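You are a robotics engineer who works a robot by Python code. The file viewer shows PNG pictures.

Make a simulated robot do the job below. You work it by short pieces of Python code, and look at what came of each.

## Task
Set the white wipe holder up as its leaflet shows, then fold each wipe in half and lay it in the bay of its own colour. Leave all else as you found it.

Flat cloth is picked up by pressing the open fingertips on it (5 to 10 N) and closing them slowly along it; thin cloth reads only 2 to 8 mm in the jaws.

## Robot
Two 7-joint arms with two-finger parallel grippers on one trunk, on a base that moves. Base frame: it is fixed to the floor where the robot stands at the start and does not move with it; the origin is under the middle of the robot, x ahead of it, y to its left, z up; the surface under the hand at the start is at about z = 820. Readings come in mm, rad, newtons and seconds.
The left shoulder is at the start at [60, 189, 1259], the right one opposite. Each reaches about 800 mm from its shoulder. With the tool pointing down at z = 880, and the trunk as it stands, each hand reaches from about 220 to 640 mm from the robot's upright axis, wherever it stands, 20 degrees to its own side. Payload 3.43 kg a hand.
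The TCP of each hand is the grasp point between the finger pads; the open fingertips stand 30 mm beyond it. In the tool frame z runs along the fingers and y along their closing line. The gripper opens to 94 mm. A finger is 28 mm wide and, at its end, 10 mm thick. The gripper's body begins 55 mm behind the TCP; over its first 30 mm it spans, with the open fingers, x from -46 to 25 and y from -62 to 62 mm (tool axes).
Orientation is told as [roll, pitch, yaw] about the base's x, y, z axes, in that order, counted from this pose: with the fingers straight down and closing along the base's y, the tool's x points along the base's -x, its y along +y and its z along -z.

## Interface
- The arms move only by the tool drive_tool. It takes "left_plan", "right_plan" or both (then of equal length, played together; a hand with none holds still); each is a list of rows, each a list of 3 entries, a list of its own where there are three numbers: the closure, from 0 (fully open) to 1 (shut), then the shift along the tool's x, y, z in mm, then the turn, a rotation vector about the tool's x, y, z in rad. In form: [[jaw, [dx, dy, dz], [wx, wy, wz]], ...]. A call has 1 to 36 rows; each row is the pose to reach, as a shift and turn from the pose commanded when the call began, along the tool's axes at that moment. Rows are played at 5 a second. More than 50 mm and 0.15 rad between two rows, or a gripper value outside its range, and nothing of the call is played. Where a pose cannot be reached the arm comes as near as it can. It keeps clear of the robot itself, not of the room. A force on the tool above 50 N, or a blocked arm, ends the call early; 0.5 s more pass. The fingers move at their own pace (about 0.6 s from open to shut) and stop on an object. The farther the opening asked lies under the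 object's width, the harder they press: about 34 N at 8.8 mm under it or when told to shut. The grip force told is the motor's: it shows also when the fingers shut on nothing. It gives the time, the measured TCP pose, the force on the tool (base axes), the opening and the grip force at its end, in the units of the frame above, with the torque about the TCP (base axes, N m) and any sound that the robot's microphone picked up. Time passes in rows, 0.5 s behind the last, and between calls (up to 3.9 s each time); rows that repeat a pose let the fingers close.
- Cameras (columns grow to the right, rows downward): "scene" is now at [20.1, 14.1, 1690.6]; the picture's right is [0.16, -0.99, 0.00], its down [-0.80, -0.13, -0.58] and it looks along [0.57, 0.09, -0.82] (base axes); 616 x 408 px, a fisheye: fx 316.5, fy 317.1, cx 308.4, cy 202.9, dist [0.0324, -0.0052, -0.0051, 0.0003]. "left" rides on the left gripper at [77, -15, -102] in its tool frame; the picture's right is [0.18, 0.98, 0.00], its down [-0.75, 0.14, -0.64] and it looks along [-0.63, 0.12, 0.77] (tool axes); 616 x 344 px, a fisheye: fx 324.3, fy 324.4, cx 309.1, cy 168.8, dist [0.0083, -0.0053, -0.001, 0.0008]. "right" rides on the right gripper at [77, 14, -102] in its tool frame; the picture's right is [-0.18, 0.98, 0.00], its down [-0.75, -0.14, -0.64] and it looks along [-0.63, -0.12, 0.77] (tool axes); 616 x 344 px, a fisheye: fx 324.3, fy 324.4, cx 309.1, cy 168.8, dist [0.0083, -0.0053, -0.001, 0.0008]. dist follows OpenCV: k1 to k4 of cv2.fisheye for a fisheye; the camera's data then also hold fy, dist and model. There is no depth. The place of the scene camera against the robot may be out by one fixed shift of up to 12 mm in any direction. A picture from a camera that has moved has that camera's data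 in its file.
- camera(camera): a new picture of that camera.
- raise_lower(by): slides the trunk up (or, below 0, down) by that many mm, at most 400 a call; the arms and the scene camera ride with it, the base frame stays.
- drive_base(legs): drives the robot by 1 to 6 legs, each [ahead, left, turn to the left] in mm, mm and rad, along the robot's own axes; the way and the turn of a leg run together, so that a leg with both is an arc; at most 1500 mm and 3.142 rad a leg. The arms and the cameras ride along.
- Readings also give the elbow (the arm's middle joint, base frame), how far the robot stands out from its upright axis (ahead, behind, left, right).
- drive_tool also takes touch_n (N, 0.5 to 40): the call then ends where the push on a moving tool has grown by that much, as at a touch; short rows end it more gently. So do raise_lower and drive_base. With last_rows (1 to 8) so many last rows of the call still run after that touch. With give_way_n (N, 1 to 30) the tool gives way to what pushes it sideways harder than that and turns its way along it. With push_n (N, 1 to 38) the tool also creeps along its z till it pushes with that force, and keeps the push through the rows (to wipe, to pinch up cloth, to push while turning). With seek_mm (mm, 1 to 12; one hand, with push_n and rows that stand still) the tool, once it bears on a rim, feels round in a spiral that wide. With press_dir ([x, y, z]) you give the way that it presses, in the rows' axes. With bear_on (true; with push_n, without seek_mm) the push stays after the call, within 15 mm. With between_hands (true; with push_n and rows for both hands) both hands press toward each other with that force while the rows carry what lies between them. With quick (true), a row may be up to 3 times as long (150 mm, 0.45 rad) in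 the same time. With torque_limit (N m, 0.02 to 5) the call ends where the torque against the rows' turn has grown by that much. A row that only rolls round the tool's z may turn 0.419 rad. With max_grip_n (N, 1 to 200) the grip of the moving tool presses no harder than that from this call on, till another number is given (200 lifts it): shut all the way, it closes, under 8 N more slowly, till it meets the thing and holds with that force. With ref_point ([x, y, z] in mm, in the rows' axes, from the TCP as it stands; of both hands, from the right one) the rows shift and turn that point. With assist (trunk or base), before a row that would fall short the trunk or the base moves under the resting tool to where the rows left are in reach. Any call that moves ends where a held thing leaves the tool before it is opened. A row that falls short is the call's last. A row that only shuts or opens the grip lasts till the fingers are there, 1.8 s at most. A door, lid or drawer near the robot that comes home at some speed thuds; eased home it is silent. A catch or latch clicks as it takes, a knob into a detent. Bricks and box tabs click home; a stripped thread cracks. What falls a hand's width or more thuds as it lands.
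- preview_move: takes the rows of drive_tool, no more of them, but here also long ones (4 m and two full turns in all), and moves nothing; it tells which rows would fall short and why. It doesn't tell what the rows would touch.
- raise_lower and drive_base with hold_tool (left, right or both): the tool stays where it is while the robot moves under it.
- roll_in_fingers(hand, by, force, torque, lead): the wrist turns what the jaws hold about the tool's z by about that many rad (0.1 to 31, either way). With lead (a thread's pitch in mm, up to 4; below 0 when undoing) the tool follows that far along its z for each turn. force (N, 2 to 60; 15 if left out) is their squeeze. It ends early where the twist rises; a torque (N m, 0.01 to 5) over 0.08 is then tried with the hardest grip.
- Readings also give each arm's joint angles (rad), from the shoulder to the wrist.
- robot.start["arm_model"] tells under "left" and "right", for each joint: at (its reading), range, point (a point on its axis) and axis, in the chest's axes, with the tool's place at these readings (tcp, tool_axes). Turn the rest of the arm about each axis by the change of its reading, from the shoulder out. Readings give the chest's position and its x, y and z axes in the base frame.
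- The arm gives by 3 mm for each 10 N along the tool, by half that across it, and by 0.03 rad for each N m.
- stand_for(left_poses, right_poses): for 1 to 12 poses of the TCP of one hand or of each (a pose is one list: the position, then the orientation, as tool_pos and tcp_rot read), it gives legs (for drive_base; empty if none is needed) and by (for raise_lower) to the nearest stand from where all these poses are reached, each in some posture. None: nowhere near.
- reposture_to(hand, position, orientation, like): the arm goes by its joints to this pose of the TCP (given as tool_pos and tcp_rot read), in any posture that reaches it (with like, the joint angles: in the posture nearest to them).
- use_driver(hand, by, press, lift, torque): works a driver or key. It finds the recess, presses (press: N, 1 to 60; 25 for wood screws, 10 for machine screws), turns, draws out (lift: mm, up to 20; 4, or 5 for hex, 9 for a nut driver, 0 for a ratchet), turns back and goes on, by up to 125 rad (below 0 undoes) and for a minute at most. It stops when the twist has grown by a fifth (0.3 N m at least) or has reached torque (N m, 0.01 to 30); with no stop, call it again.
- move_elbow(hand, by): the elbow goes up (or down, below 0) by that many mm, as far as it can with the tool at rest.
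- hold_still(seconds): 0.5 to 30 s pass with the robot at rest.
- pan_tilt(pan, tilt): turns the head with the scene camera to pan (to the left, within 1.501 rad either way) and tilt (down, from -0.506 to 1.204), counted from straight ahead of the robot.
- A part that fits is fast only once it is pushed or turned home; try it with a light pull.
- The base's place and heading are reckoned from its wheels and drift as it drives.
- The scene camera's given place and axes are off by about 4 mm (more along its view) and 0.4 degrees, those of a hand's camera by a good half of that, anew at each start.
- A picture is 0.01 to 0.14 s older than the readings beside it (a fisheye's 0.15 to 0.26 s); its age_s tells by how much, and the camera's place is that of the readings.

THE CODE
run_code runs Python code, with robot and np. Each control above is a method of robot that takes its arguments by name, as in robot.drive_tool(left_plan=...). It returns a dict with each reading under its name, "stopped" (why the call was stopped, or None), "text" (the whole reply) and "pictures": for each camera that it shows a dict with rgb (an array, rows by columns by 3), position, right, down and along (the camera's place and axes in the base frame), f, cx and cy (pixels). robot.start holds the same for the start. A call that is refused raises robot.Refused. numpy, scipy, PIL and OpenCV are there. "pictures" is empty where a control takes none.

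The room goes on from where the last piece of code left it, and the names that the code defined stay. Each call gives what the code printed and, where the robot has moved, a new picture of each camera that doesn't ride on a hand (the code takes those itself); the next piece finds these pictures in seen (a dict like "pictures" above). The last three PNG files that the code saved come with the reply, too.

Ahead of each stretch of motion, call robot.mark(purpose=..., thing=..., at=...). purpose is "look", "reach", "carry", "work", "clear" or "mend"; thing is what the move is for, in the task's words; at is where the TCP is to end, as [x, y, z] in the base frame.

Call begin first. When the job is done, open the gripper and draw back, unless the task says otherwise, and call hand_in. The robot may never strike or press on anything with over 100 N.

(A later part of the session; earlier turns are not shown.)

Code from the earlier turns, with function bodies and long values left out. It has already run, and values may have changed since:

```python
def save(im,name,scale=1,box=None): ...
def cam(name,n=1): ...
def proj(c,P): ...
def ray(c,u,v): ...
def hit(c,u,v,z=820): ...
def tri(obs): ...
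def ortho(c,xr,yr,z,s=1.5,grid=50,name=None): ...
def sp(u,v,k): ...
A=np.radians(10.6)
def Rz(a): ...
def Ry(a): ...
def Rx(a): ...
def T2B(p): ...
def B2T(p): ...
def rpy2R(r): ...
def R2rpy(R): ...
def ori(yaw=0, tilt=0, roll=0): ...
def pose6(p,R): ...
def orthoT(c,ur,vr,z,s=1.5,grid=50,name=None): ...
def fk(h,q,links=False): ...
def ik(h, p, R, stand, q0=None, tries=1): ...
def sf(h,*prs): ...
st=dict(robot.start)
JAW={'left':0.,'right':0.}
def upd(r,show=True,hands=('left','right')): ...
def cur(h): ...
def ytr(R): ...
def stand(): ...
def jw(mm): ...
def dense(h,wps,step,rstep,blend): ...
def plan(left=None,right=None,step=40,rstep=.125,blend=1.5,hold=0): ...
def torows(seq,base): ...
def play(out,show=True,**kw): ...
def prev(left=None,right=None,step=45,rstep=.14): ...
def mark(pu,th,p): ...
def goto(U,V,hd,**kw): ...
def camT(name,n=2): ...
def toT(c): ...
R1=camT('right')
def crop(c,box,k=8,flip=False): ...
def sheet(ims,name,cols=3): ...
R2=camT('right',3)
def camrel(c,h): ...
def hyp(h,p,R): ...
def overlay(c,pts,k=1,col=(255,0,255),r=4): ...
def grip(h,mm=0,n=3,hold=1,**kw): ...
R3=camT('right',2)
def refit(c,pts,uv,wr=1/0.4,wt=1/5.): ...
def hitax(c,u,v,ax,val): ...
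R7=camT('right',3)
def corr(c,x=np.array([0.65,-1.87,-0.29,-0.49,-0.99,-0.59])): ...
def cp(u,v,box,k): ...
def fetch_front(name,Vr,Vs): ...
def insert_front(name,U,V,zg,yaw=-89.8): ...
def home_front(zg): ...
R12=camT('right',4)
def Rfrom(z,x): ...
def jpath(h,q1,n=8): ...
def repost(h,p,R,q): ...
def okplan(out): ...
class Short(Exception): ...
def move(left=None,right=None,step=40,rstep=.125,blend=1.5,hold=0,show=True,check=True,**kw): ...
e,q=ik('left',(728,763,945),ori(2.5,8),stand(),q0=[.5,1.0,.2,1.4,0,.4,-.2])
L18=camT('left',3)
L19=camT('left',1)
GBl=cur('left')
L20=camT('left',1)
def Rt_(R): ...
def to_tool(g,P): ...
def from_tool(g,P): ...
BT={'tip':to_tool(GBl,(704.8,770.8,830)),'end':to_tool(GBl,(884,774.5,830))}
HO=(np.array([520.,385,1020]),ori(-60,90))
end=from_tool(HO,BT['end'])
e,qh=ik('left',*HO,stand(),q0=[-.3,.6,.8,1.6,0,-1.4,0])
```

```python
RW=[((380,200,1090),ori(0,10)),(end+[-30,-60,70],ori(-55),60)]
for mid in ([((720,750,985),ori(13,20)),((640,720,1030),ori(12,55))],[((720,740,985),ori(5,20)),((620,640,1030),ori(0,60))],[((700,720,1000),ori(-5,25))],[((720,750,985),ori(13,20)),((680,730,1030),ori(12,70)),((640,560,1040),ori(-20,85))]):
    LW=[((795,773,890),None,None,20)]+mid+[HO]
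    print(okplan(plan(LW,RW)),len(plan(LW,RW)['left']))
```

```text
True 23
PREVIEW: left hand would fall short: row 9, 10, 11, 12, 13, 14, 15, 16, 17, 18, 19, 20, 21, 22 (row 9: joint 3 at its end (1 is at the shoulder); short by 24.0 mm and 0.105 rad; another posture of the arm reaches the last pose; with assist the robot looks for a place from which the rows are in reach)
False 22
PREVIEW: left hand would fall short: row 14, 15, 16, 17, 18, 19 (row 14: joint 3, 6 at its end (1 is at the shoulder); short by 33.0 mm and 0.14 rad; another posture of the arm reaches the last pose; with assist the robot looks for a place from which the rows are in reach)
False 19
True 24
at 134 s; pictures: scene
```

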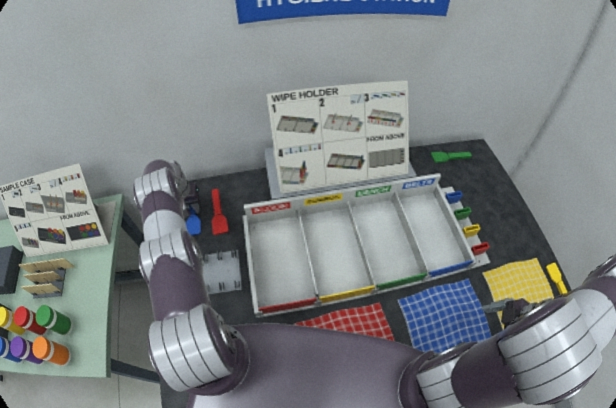

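```python
mark('carry','blue scraper',HO[0])
move(left=[((795,773,890),None,None,20),((720,750,985),ori(13,20)),((640,720,1030),ori(12,55)),HO],right=RW)
R20=camT('right',3);L21=camT('left',3);save(R20,'r.png',2);save(L21,'l.png',2)
```

```text
t 139.5 stopped: None
  | left joints allow a turn about the tool's z of: [2.793, -3.316] | right joints allow a turn about the tool's z of: [1.92, -4.014]
  left [ 519.1  385.3 1018.8] ytr [155.   89.9 144.8] F [-0.3 -0.1 -0.5] M [ 0.02 -0.02  0.17] open 22.9 grip 33.8 q [-0.06  0.88  0.96  1.74 -0.69 -1.92 -0.27]
  right [ 508.1  293.7 1171.6] ytr [-54.9   0.   -0.1] F [0.3 0.1 0.2] M [-0.02  0.04 -0.01] open 60.7 grip 0.0 q [-0.38  0.52 -0.18  1.96 -0.    0.85  0.99]
at 139 s; pictures: scene, r.png, l.png
```

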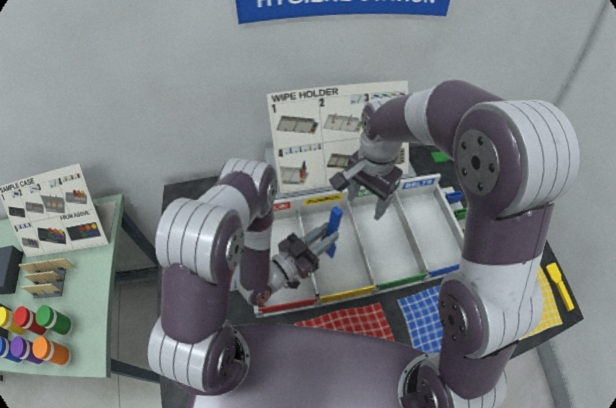

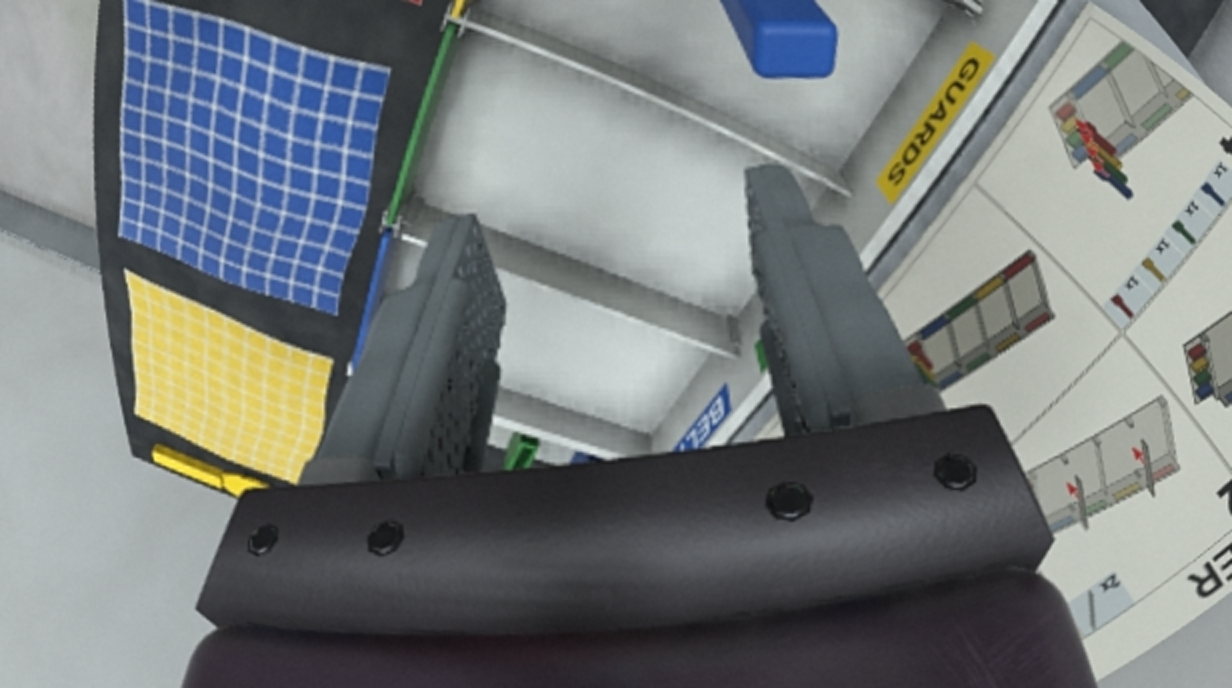

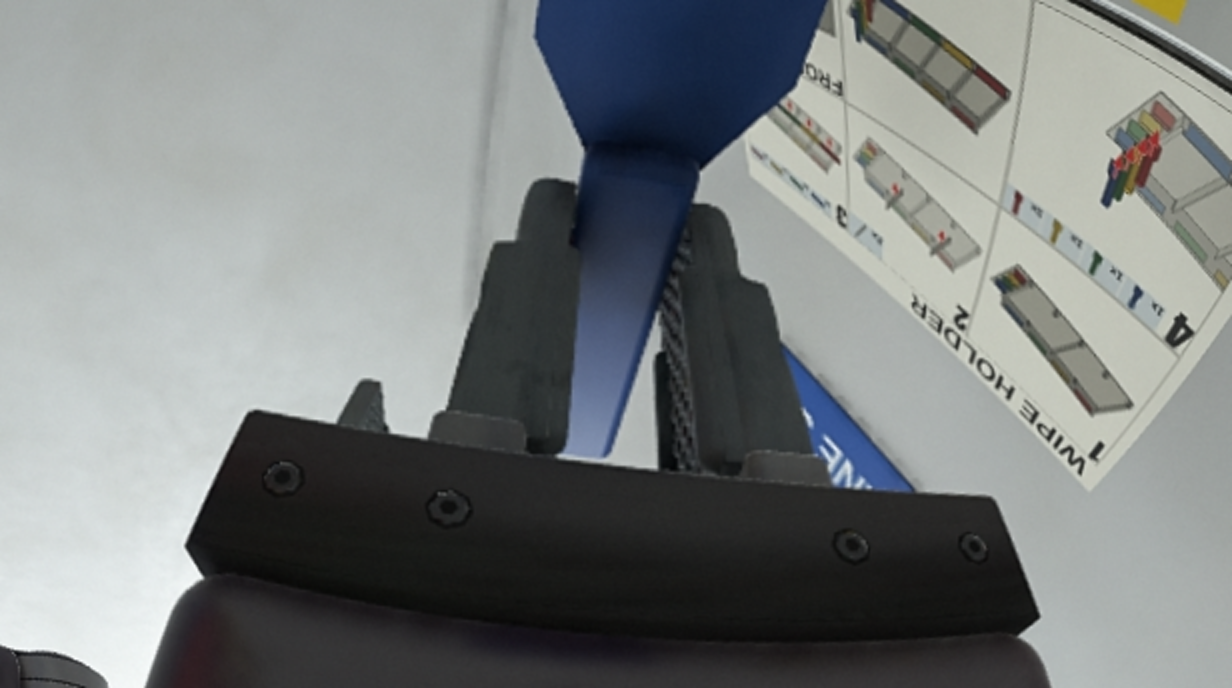

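```python
end=from_tool(cur('left'),BT['end']);P=hit(R20,*sp(795,51,2),end[2]);print(end,P)
tg=np.array([P[0],P[1],end[2]-4])-np.array([.5,-.866,0])*2
mark('reach','blue scraper',tg)
move(right=[(tg+[0,0,45],ori(-60),50),(tg,ori(-60),46,18)],step=30,blend=1)
R21=camT('right',2);L21=camT('left',2);save(R21,'r.png',2);save(L21,'l.png',2)
```

```text
[ 536.83458436  353.28604775 1100.99269327] [ 536.46485989  345.97547271 1100.99269327]
t 141.1 stopped: None
  | right joints allow a turn about the tool's z of: [1.745, -4.189]
  right [ 534.8  347.6 1096.9] ytr [-60.    0.1   0. ] F [0.2 0.3 0.4] M [-0.05  0.02  0.  ] open 46.6 grip 0.1 q [-0.51  0.7  -0.11  1.85 -0.    0.7   1.21]
at 141 s; pictures: scene, r.png, l.png
```

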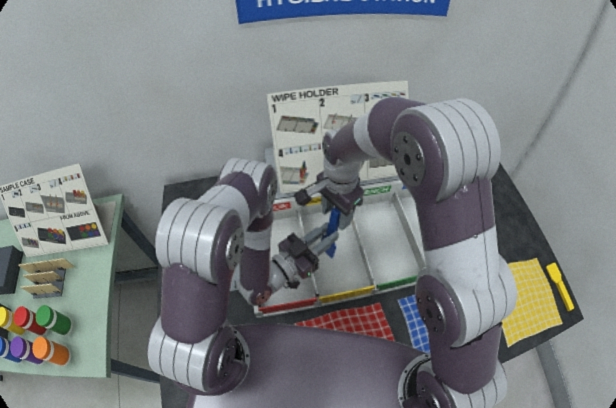

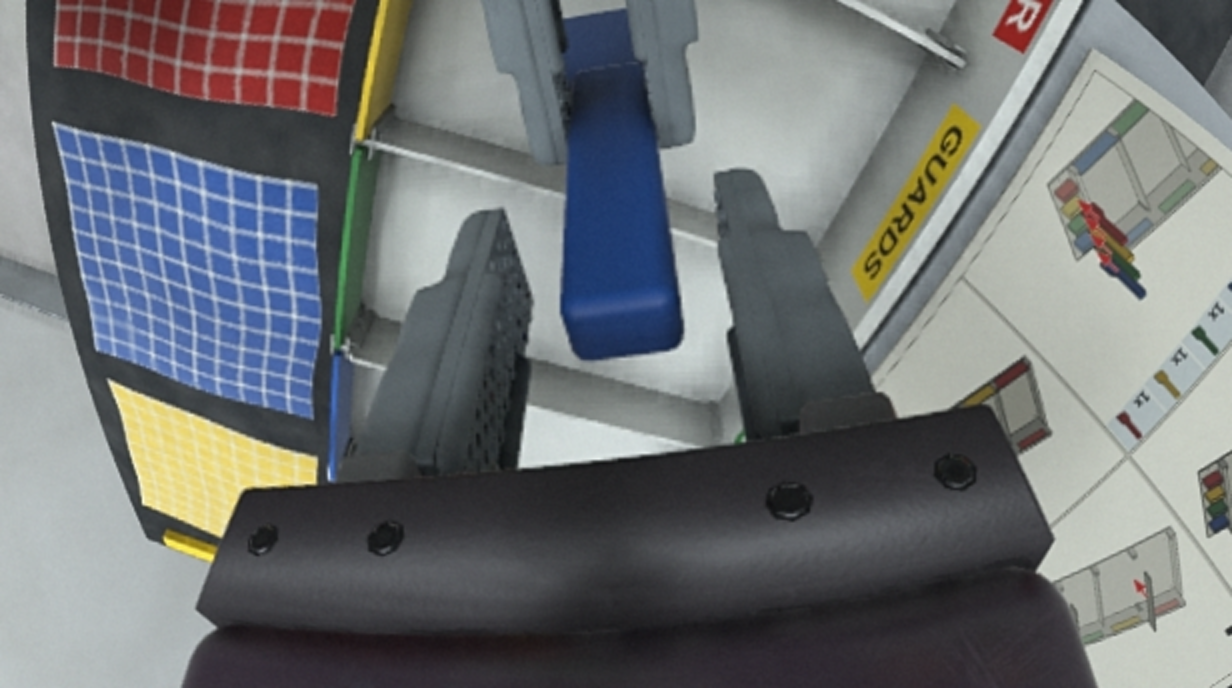

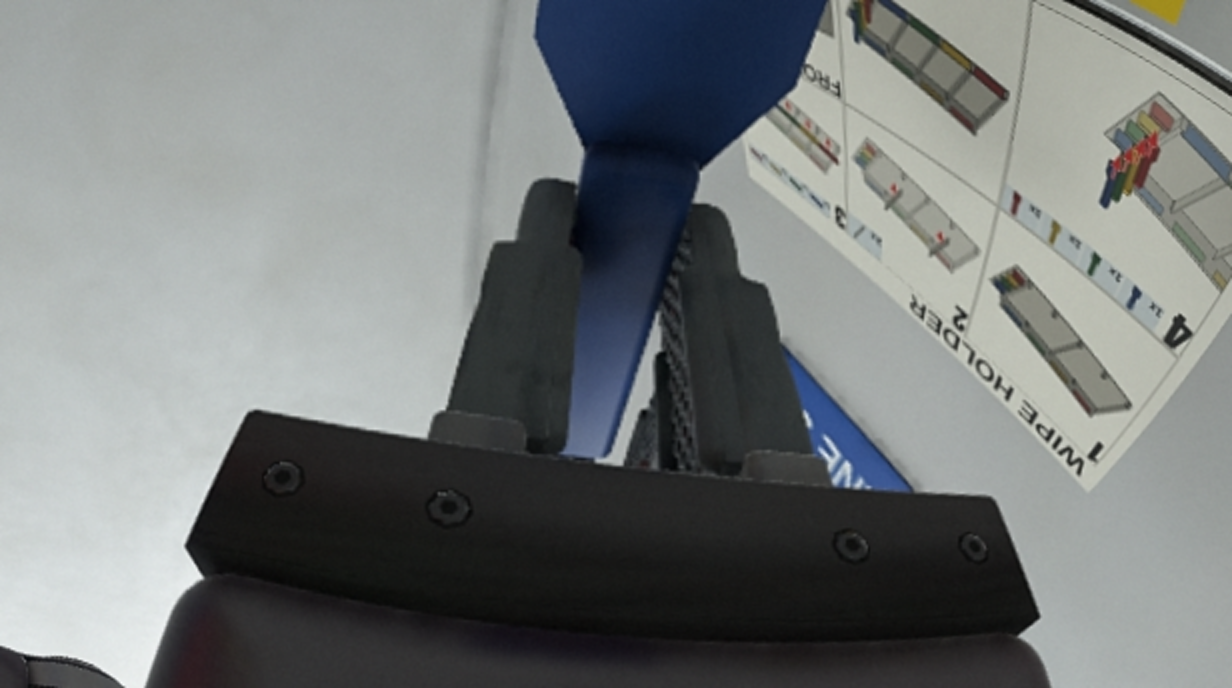

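```python
P,e=tri([(R20,*sp(795,51,2)),(R21,*sp(623,325,2))]);print(P,e,to_tool(cur('right'),P))
```

```text
[ 536.51776573  345.84152312 1098.93972282] [array([-0.9, -0.7]), array([1.3, 0.9])] [-2.37245958  0.66210181 -2.03498197]
at 141 s; pictures: none, as the robot has not moved
```

```python
p,R=cur('right');p2=from_tool((p,R),(0,.6,2))
play({'right':[(p2,R,jw(34)),(p2,R,jw(20)),(p2,R,1.),(p2,R,1.)]})
upd(robot.hold_still(seconds=.5)) if False else None
gl=cur('left');gr=cur('right')
RBT={'end':to_tool(gr,P),'tip':to_tool(gr,P+from_tool(gl,BT['tip'])-from_tool(gl,BT['end']))};print(RBT)
if 20<st['right_opening']<26:
    mark('clear','blue scraper',from_tool(gl,(0,0,-70)))
    grip('left',50,n=2,hold=0)
R22=camT('right',2);save(R22,'r.png',2)
prev(left=[(from_tool(gl,(0,0,-65)),gl[1],50),((640,690,1030),ori(8,58)),((720,690,985),ori(6,20)),((735,688,945),ori(5,4))])
```

```text
t 142.8 stopped: None
  | right joints allow a turn about the tool's z of: [1.745, -4.189]
  right [ 535.8  348.1 1095.3] ytr [-60.    0.1   0. ] F [1.9 0.8 0.3] M [-0.02 -0.09 -0.04] open 27.4 grip 33.3 q [-0.51  0.7  -0.11  1.85 -0.    0.7   1.21]
{'end': array([-2.3212334 , -0.47677385, -3.63508763]), 'tip': array([ 23.35507335,  -0.46341504, 173.75447546])}
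left hand would fall short: row 4, 5, 6, 7, 8, 9, 10, 11, 12, 13, 14, 15, 16, 17, 18, 19 (row 4: the arm would meet the robot's body; short by 9.0 mm and 0.035 rad; another posture of the arm reaches the last pose; with assist the robot looks for a place from which the rows are in reach)
at 143 s; pictures: scene, r.png
```

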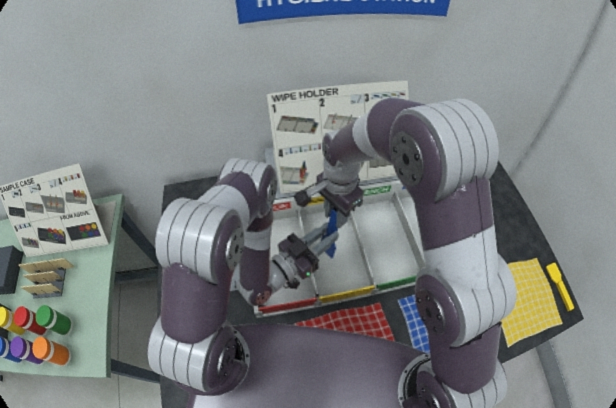

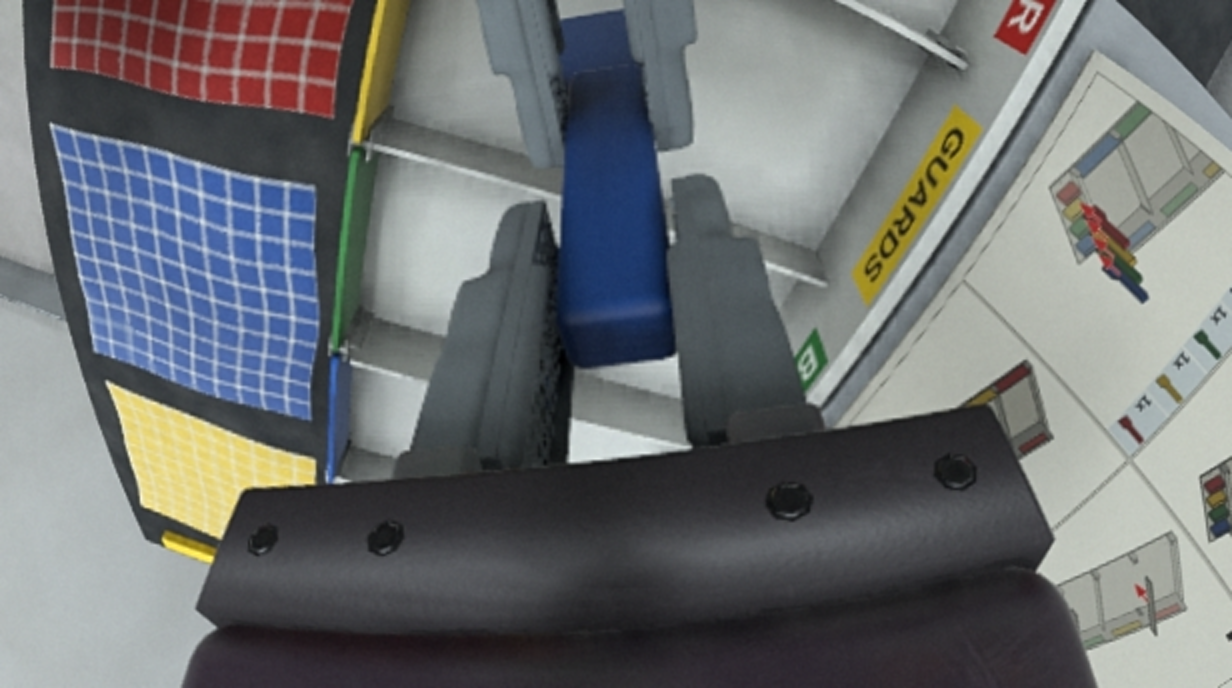

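```python
gl=cur('left');gr=cur('right')
LW=[(gl[0],gl[1],56,.04),(from_tool(gl,(0,0,-22)),gl[1],56,8),((530,470,1025),ori(-45,82)),((640,720,1030),ori(12,55)),((715,725,990),ori(11,20)),((745,690,940),ori(5,3),52)]
LW[0]=(gl[0]+[0,0,.1],gl[1],56,.05)
RW2=[(gr[0]+[0,0,.1],gr[1],None,.05),(gr[0]+[25,-45,0],gr[1],None,16),((540,170,1100),ori(-20,8))]
out=plan(LW,RW2,blend=1.0);print(okplan(out),len(out['left']))
for i in range(0,12): print(np.round(out['left'][i][0]),round(out['left'][i][2],2),np.round(out['right'][i][0]))
```

```text
PREVIEW: left hand would fall short: row 9, 10, 11, 12, 13, 14, 15, 16, 17, 18, 19, 20 (row 9: the arm would meet the robot's body; short by 24.0 mm and 0.087 rad; another posture of the arm reaches the last pose; with assist the robot looks for a place from which the rows are in reach)
False 25
[ 519.  386. 1019.] 0.86 [ 536.  348. 1095.]
[ 519.  386. 1019.] 0.57 [ 536.  348. 1095.]
[ 517.  389. 1019.] 0.41 [ 536.  348. 1095.]
[ 513.  395. 1019.] 0.4 [ 536.  348. 1095.]
[ 510.  402. 1019.] 0.4 [ 536.  347. 1095.]
[ 513.  421. 1020.] 0.4 [ 539.  343. 1095.]
[ 522.  447. 1023.] 0.4 [ 542.  336. 1095.]
[ 532.  473. 1025.] 0.4 [ 546.  330. 1095.]
[ 544.  501. 1026.] 0.4 [ 550.  323. 1095.]
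[ 556.  529. 1026.] 0.4 [ 553.  316. 1095.]
[ 568.  557. 1027.] 0.4 [ 557.  310. 1095.]
[ 580.  584. 1027.] 0.4 [ 559.  302. 1095.]
at 143 s; pictures: scene
```

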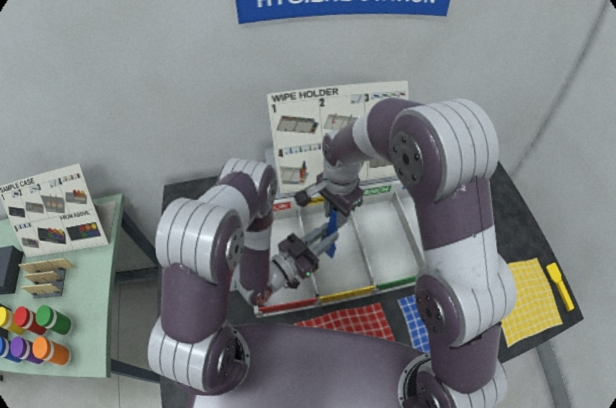

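```python
LW=[((565,490,1025),ori(-42,82),56),((645,720,1030),ori(12,55)),((715,725,990),ori(11,20)),((745,690,940),ori(5,3),52)]
RW2=[(gr[0]+[30,-52,0],gr[1],None,22),((540,170,1100),ori(-20,8))]
JAW['left']=jw(56)
oL=plan(LW,None)['left'];oR=plan(None,RW2,blend=1)['right']
oL=[(gl[0],gl[1],jw(56))]*5+oL;oR=[(gr[0],gr[1],1.)]*2+oR;oR+= [oR[-1]]*(len(oL)-len(oR))
out={'left':oL,'right':oR};ok=okplan(out);print(ok,len(oL))
if ok:
    mark('reach','red scraper',(745,690,940))
    play(out)
    L22=camT('left',3);R22=camT('right',3);save(L22,'l.png',2);save(R22,'r.png',2)
    ortho(L22,(690,900),(630,750),837,5,10,name='o.png')
else: JAW['left']=1.
```

```text
True 26
t 149.6 stopped: None
  | left joints allow a turn about the tool's z of: [2.967, -2.967] | right joints allow a turn about the tool's z of: [2.793, -3.142]
  left [743.8 689.7 940.1] ytr [5.1 2.9 0.1] F [-0.3 -0.3 -0.1] M [ 0.03 -0.04 -0.01] open 52.9 grip 0.0 q [ 0.46  1.06  0.17  1.28  0.    0.57 -0.02]
  right [ 539.   170.3 1099.6] ytr [-20.2   7.8  -0. ] F [ 0.3  0.3 -0.1] M [-0.02  0.04 -0.01] open 27.4 grip 33.6 q [-0.1   0.67 -0.13  1.93 -0.03  0.54  0.12]
at 150 s; pictures: scene, l.png, r.png, o.png
```

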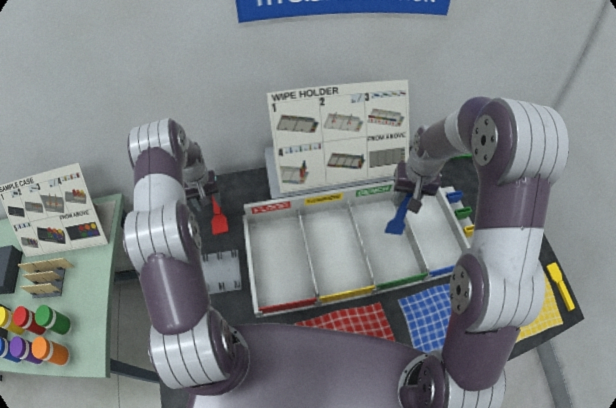

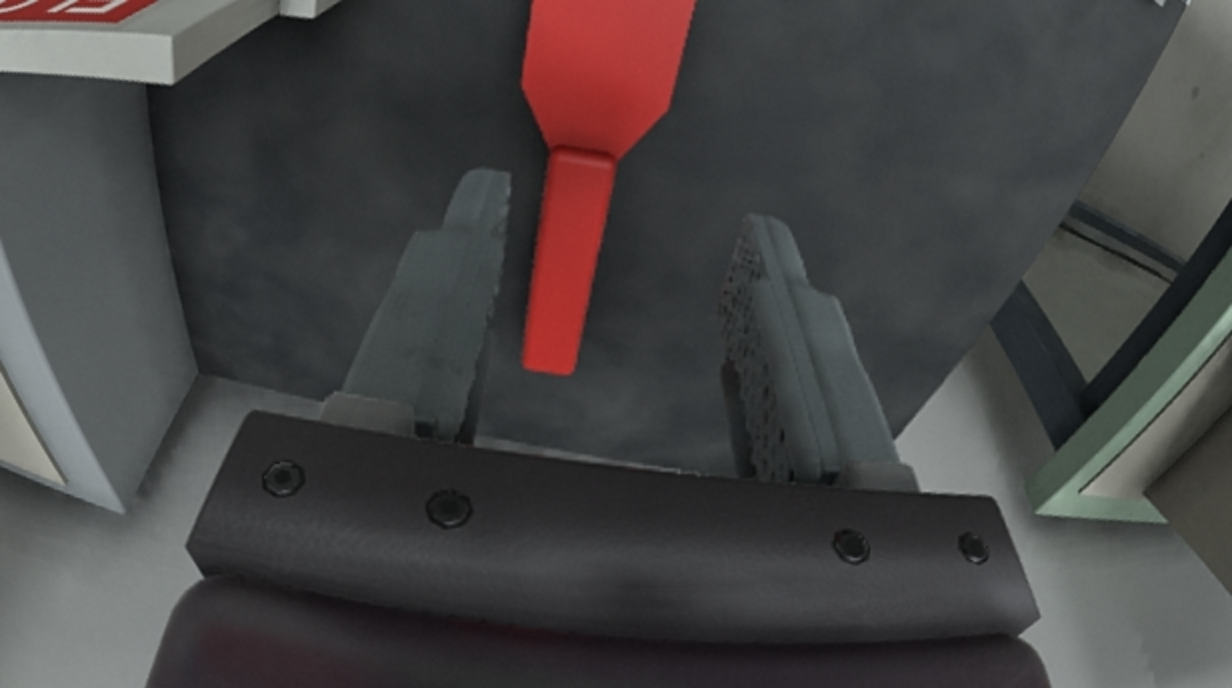

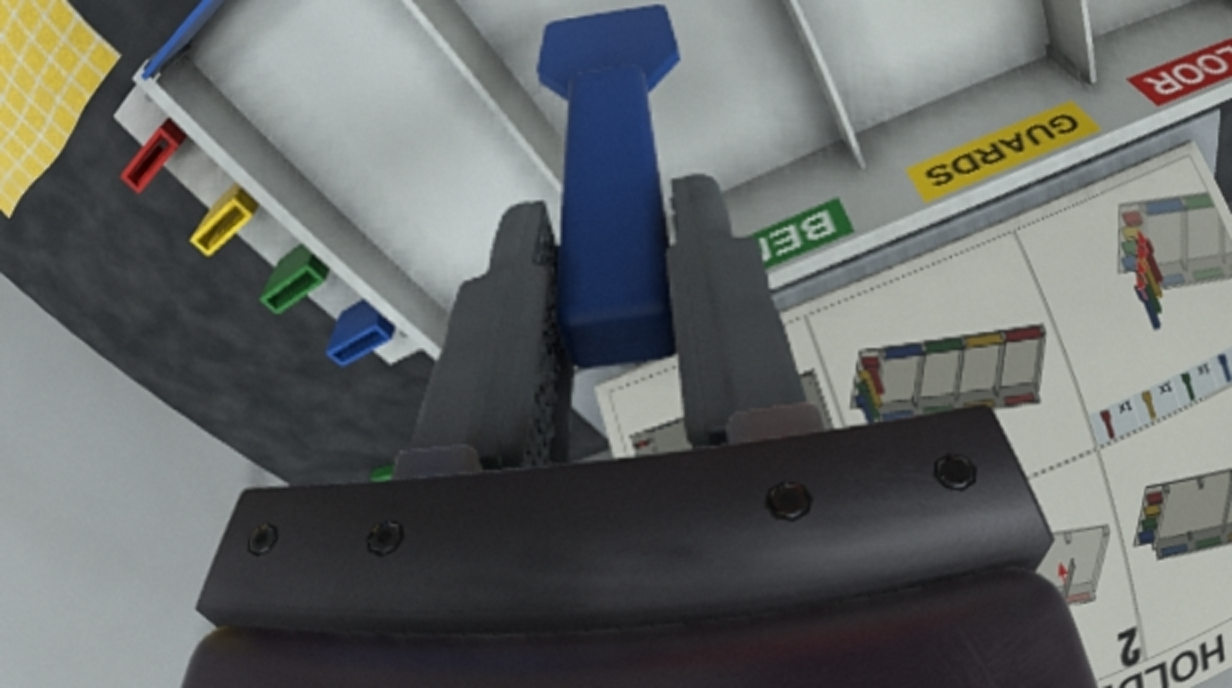

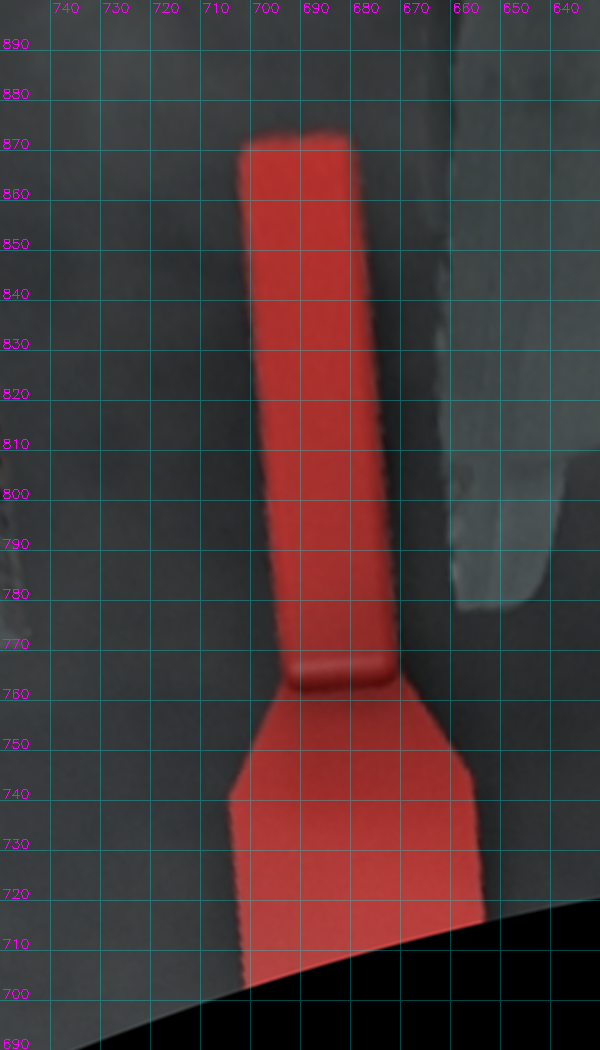

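```python
for U in (808,803,798):
    tg=(U,682.2+(U-765)*.08,852)
    W=[((U-6,tg[1],890),ori(4.6,1),48),((U,tg[1],852),ori(4.6,0),46,15)]
    if okplan(plan(W,None,step=30,blend=1)): break
print(tg)
mark('reach','red scraper',tg)
move(left=W[:1]+[((U,tg[1],860),ori(4.6,0),46,20)],step=30,blend=1)
move(left=[(tg,ori(4.6,0),46)],step=5,blend=.2,touch_n=4)
grip('left',0,n=3,hold=1);GRd=cur('left')
L20=camT('left',2);save(L20,'l.png',1)
```

```text
PREVIEW: left hand would fall short: row 7 (row 7: joint 6 at its end (1 is at the shoulder); short by 7.0 mm and 0.0 rad; the last pose is in reach with the trunk moved by -50.0 mm; with assist the robot looks for a place from which the rows are in reach)
(803, 685.24, 852)
t 151.4 stopped: None
  | left joints allow a turn about the tool's z of: [2.967, -2.967]
  left [803.9 685.9 860.7] ytr [4.7 0.1 0.3] F [-0.2 -0.4  0. ] M [ 0.07 -0.04  0.  ] open 47.0 grip 0.0 q [ 0.44  1.66 -0.06  0.61 -0.    0.94 -0.  ]
t 152.2 stopped: None
  | left joints allow a turn about the tool's z of: [2.967, -2.967]
  left [802.1 686.  852.3] ytr [ 4.6 -0.2 -0.2] F [-0.1 -0.3  0. ] M [ 0.06 -0.03 -0.01] open 47.0 grip 0.1 q [ 0.44  1.69 -0.07  0.57  0.    0.95 -0.01]
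t 153.6 stopped: None
  | left joints allow a turn about the tool's z of: [2.967, -2.967]
  left [802.4 685.  851.9] ytr [ 4.6 -0.4 -0.3] F [-0.4 -0.2  0. ] M [ 0.04 -0.06  0.  ] open 22.9 grip 33.5 q [ 0.44  1.71 -0.08  0.55  0.01  0.97 -0.01]
at 154 s; pictures: scene, l.png
```

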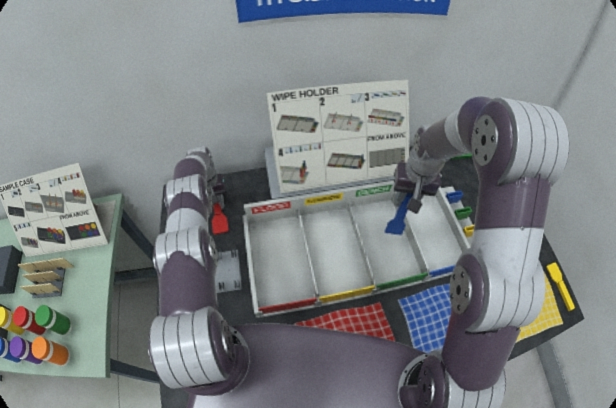

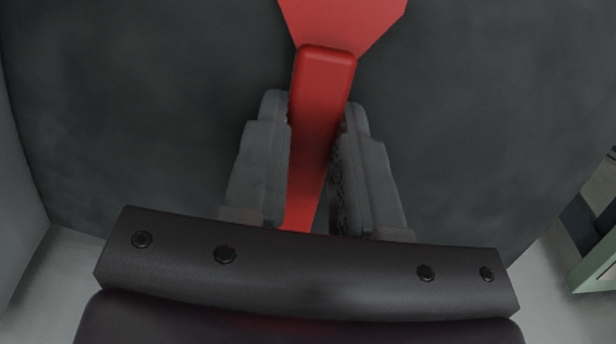

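```python
RT={'tip':to_tool(GRd,(695.3,676.6,830)),'end':to_tool(GRd,(872.5,690.8,830))};print(RT)
print(tri([(R1,*sp(955,93,2)),(R2,*sp(963,230,2)),(R3,*sp(1072,376,2))]))
print(tri([(R1,*sp(1046,87,2)),(R2,*sp(1101,213,2)),(R3,*sp(1217,345,2))]))
ims=[ortho(R2,(490,690),(-180,-90),872,5,10),ortho(R3,(490,690),(-180,-90),872,5,10),ortho(R12,(420,620),(-180,-90),872,5,10)]
sheet(ims,'c.png',3)
sheet([crop(R12,(70,0,220,120),8)],'c2.png')
```

```text
{'tip': array([107.2687125 ,   0.31110154,  22.65015744]), 'end': array([-70.49498324,   0.29945145,  21.40583394])}
(array([ 585.81024998, -159.65328459,  871.59228244]), [array([-0.4, -0.2]), array([0.6, 0.7]), array([ 0.1, -0.5])])
(array([585.15021672, -99.08566947, 872.03389056]), [array([-0.5,  0.4]), array([-0.6,  1. ]), array([ 1.9, -1.8])])
at 154 s; pictures: c.png, c2.png
```

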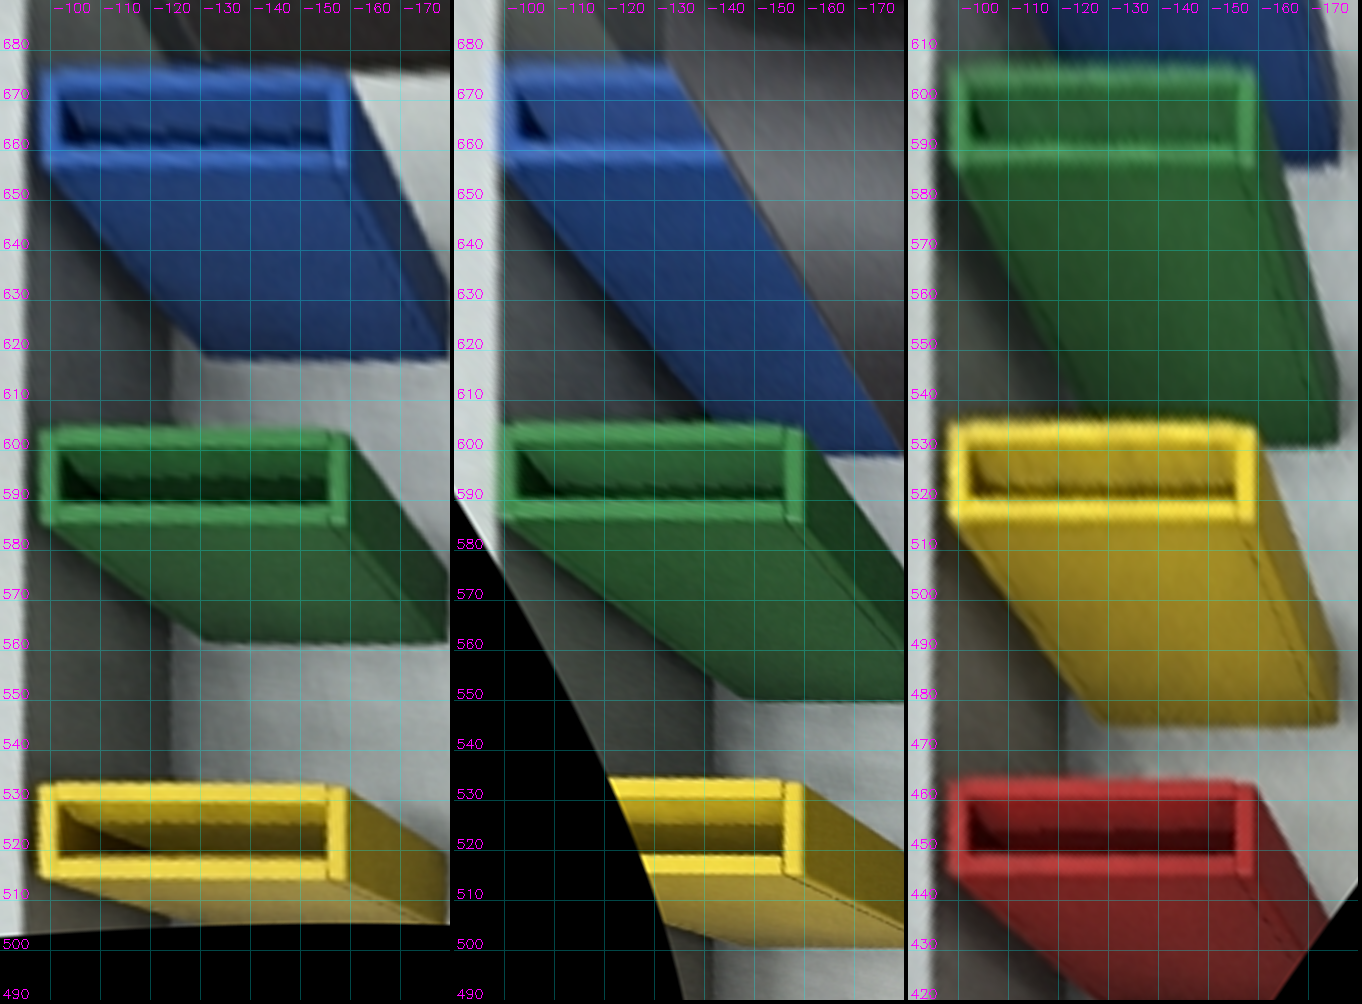

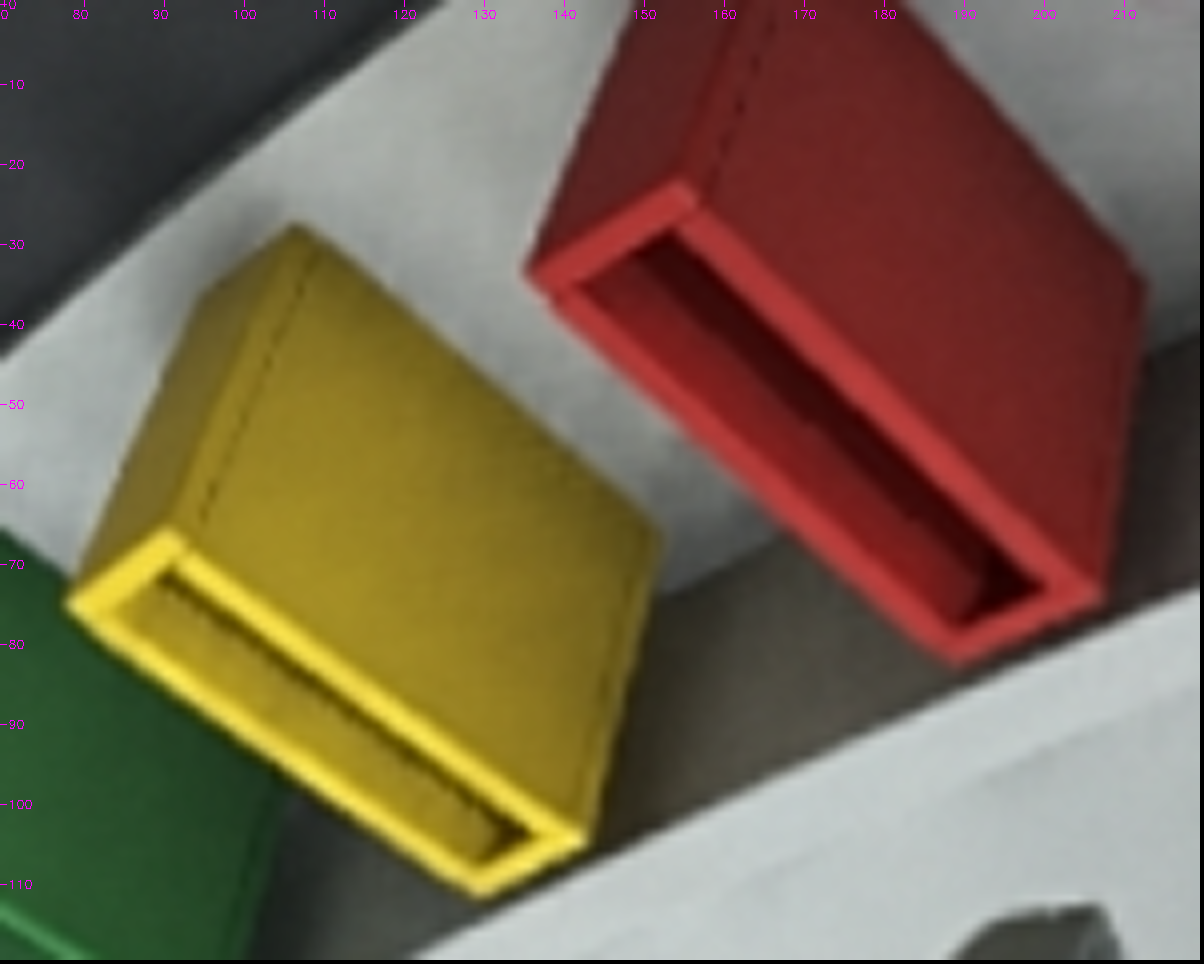

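```python
def r2t(p,sd=None):
    sd=sd or stand();return Rz(np.radians(sd[2]))@np.array(p,float)+[sd[0],sd[1],0]
sd=stand()
LP=(r2t((400,110,1030)),ori(sd[2]-55,60))
print(LP[0])
LW=[((800,685,885),None,None,20),((730,680,985),ori(5,20)),((660,665,1030),ori(3,55)),LP]
out=plan(LW,None);ok=okplan(out);print(ok,len(out['left']))
if ok:
    mark('carry','red scraper',LP[0]);play(out)
    mark('carry','blue scraper',(632,-80,1100))
    goto(121,-138,20)
    R23=camT('right',3);L23=camT('left',3);S23=camT('scene',4);save(R23,'r.png',2);save(L23,'l.png',2)
```

```text
[ 539.28096008  444.10556592 1030.        ]
True 23
t 159.3 stopped: None
  | left joints allow a turn about the tool's z of: [3.316, -3.142]
  left [ 538.9  442.8 1027.7] ytr [-75.3  59.9   0.1] F [-0.3 -0.1 -0.6] M [ 0.06 -0.05  0.13] open 22.9 grip 33.5 q [ 0.26  0.58  0.65  2.05 -1.15 -1.1  -0.15]
t 163.1 stopped: None
  left [ 451.6  104.1 1027.7] ytr [-34.3  59.9   0. ] F [-0.1 -0.5 -0.9] M [ 0.07 -0.02  0.14] open 22.9 grip 33.9 q [ 0.27  0.58  0.65  2.05 -1.15 -1.1  -0.15]
  right [ 631.4 -103.  1099.7] ytr [20.7  7.8 -0.1] F [-0.2  0.4 -0.3] M [-0.04 -0.02 -0.01] open 27.4 grip 33.7 q [-0.1   0.67 -0.12  1.92 -0.03  0.54  0.12]
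stand [ 119.8 -139.7   20.7 1251. ]
at 163 s; pictures: scene, r.png, l.png
```

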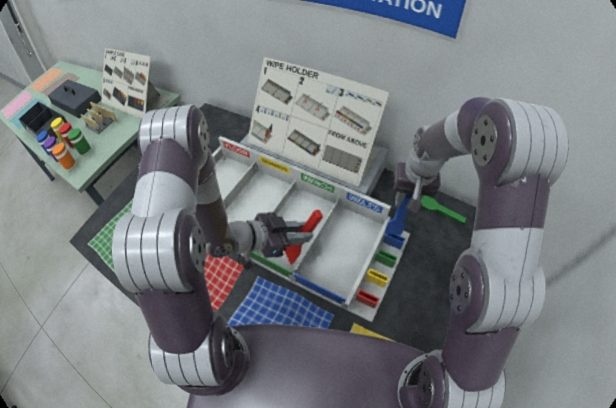

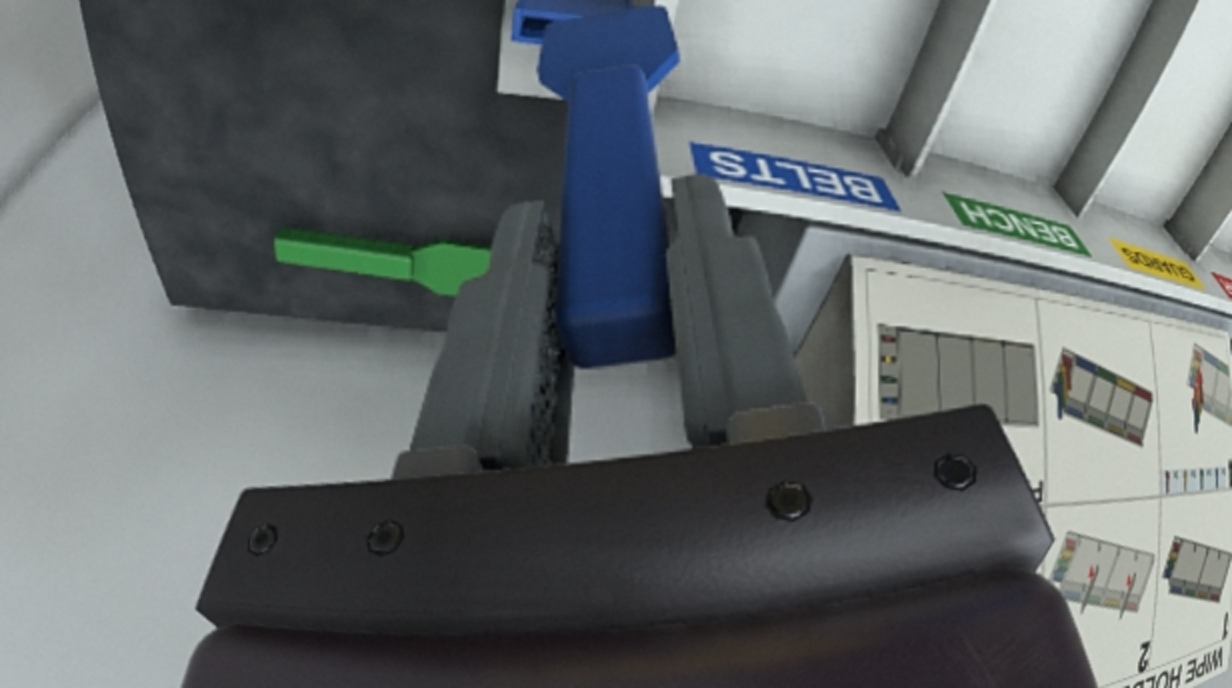

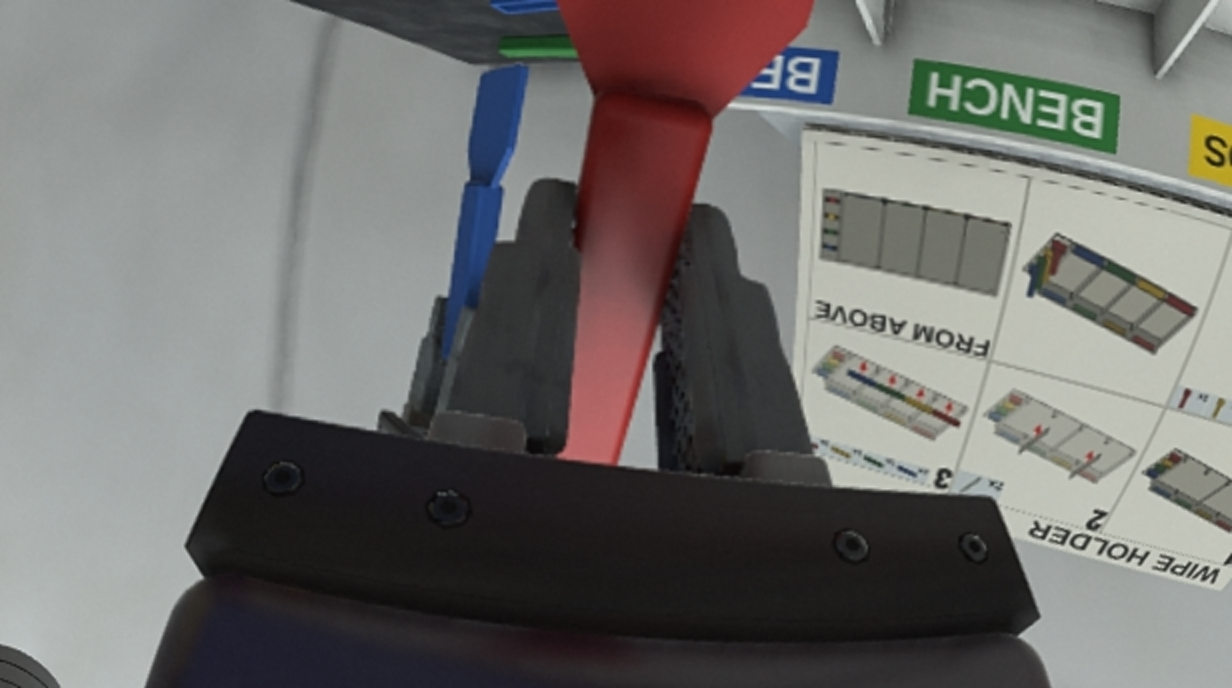

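```python
sheet([crop(R23,(245,0,350,55),12)],'c.png')
ortho(S23,(400,720),(-220,-60),872,4,10,name='o.png')
g=cur('right');Rt=Rt_(g[1])
def tool_hit(c,g,u,v,zt):
    Rt=Rt_(g[1]);d=Rt.T@ray(c,u,v);o=to_tool(g,c['position']);return o+d*(zt-o[2])/d[2]
print(tool_hit(R23,g,*sp(546,22,2),172),tool_hit(R23,g,*sp(665,5,2),172))
print('socket',hit(R23,*sp(513,41,2),872),hit(R23,*sp(515,8,2),872),'plate corner',hit(R23,*sp(498,93,2),828),hit(R23,*sp(560,99,2),828))
print('old plate corner',hit(R7,*sp(1131,14,2),828))
print('green',hit(R23,*sp(276,245,2),836),hit(R23,*sp(412,266,2),836))
```

```text
[ 25.59524655 -24.77742973 172.        ] [ 23.47431493  25.06968177 172.        ]
socket [ 670.64302498 -144.1639279   872.        ] [ 652.27947574 -144.9760441   872.        ] plate corner [ 724.05466899 -153.43819716  828.        ] [ 723.3523385  -115.23620239  828.        ]
old plate corner [ 726.00468871 -168.616417    828.        ]
green [ 858.56084114 -317.3266651   836.        ] [ 867.26395758 -208.78126309  836.        ]
at 163 s; pictures: c.png, o.png
```

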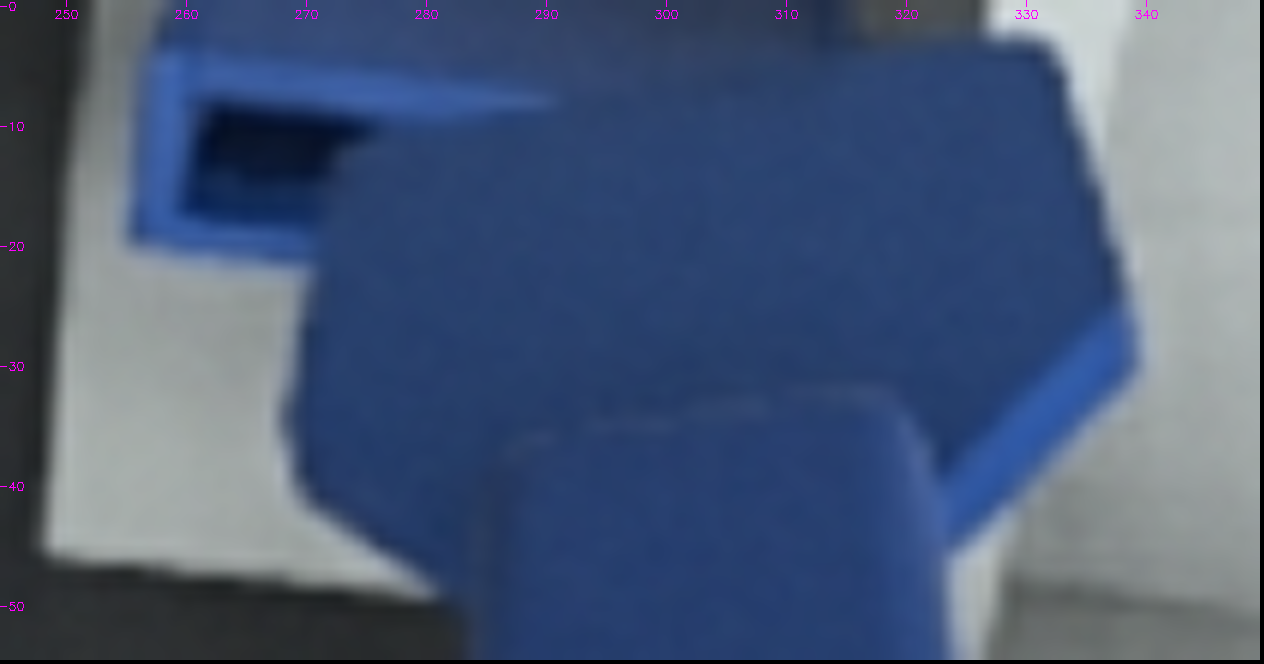

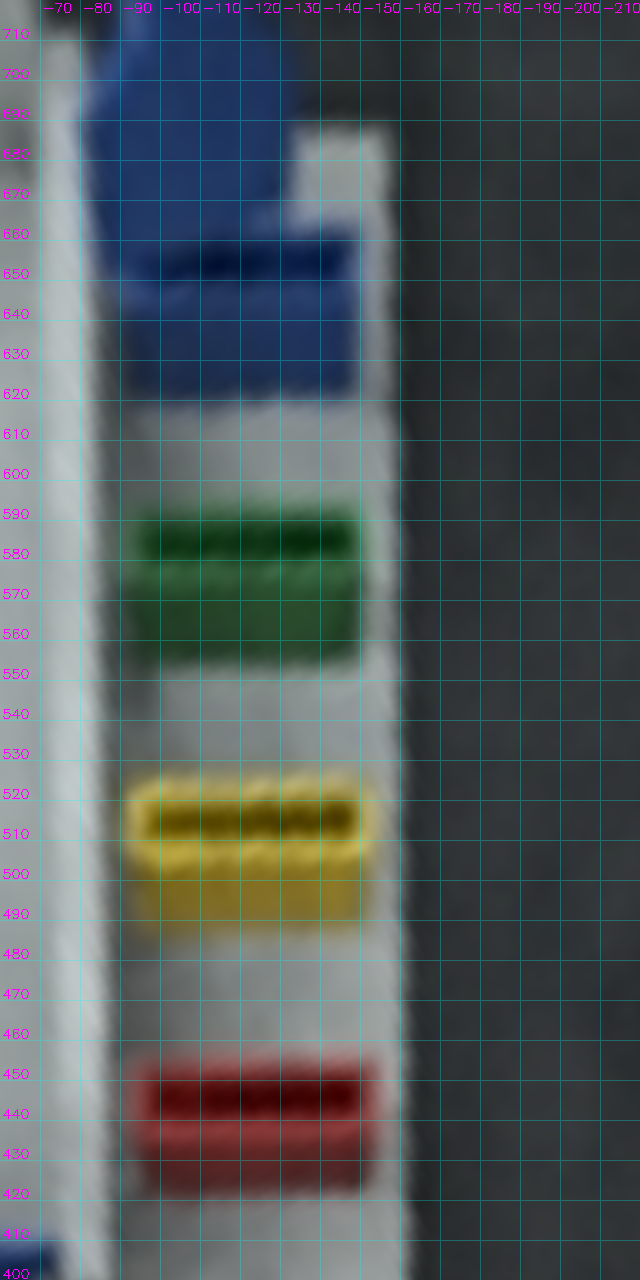

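```python
def tcp_for(P,R,loc): return np.array(P,float)-Rt_(R)@np.array(loc,float)
tipB=(22.5,.15,174);Rb=ori(1.2,8)
tg=tcp_for((660.8,-114.1,882),Rb,tipB)
mark('carry','blue scraper',tg)
move(right=[(tg+[0,0,18],Rb),(tg,Rb,None,10)],step=25,blend=1)
R24=camT('right',3);L24=camT('left',3)
sheet([crop(R24,(250,0,360,55),12),crop(L24,(210,0,320,55),12)],'c.png',1)
```

```text
t 164.7 stopped: None
  | right joints allow a turn about the tool's z of: [2.443, -3.491]
  right [ 659.3 -115.1 1057.8] ytr [1.4 7.8 0.3] F [-0.   0.4 -0.1] M [-0.06  0.01 -0.02] open 27.4 grip 33.8 q [-0.06  0.79 -0.09  1.82 -0.1   0.5   0.49]
at 165 s; pictures: scene, c.png
```

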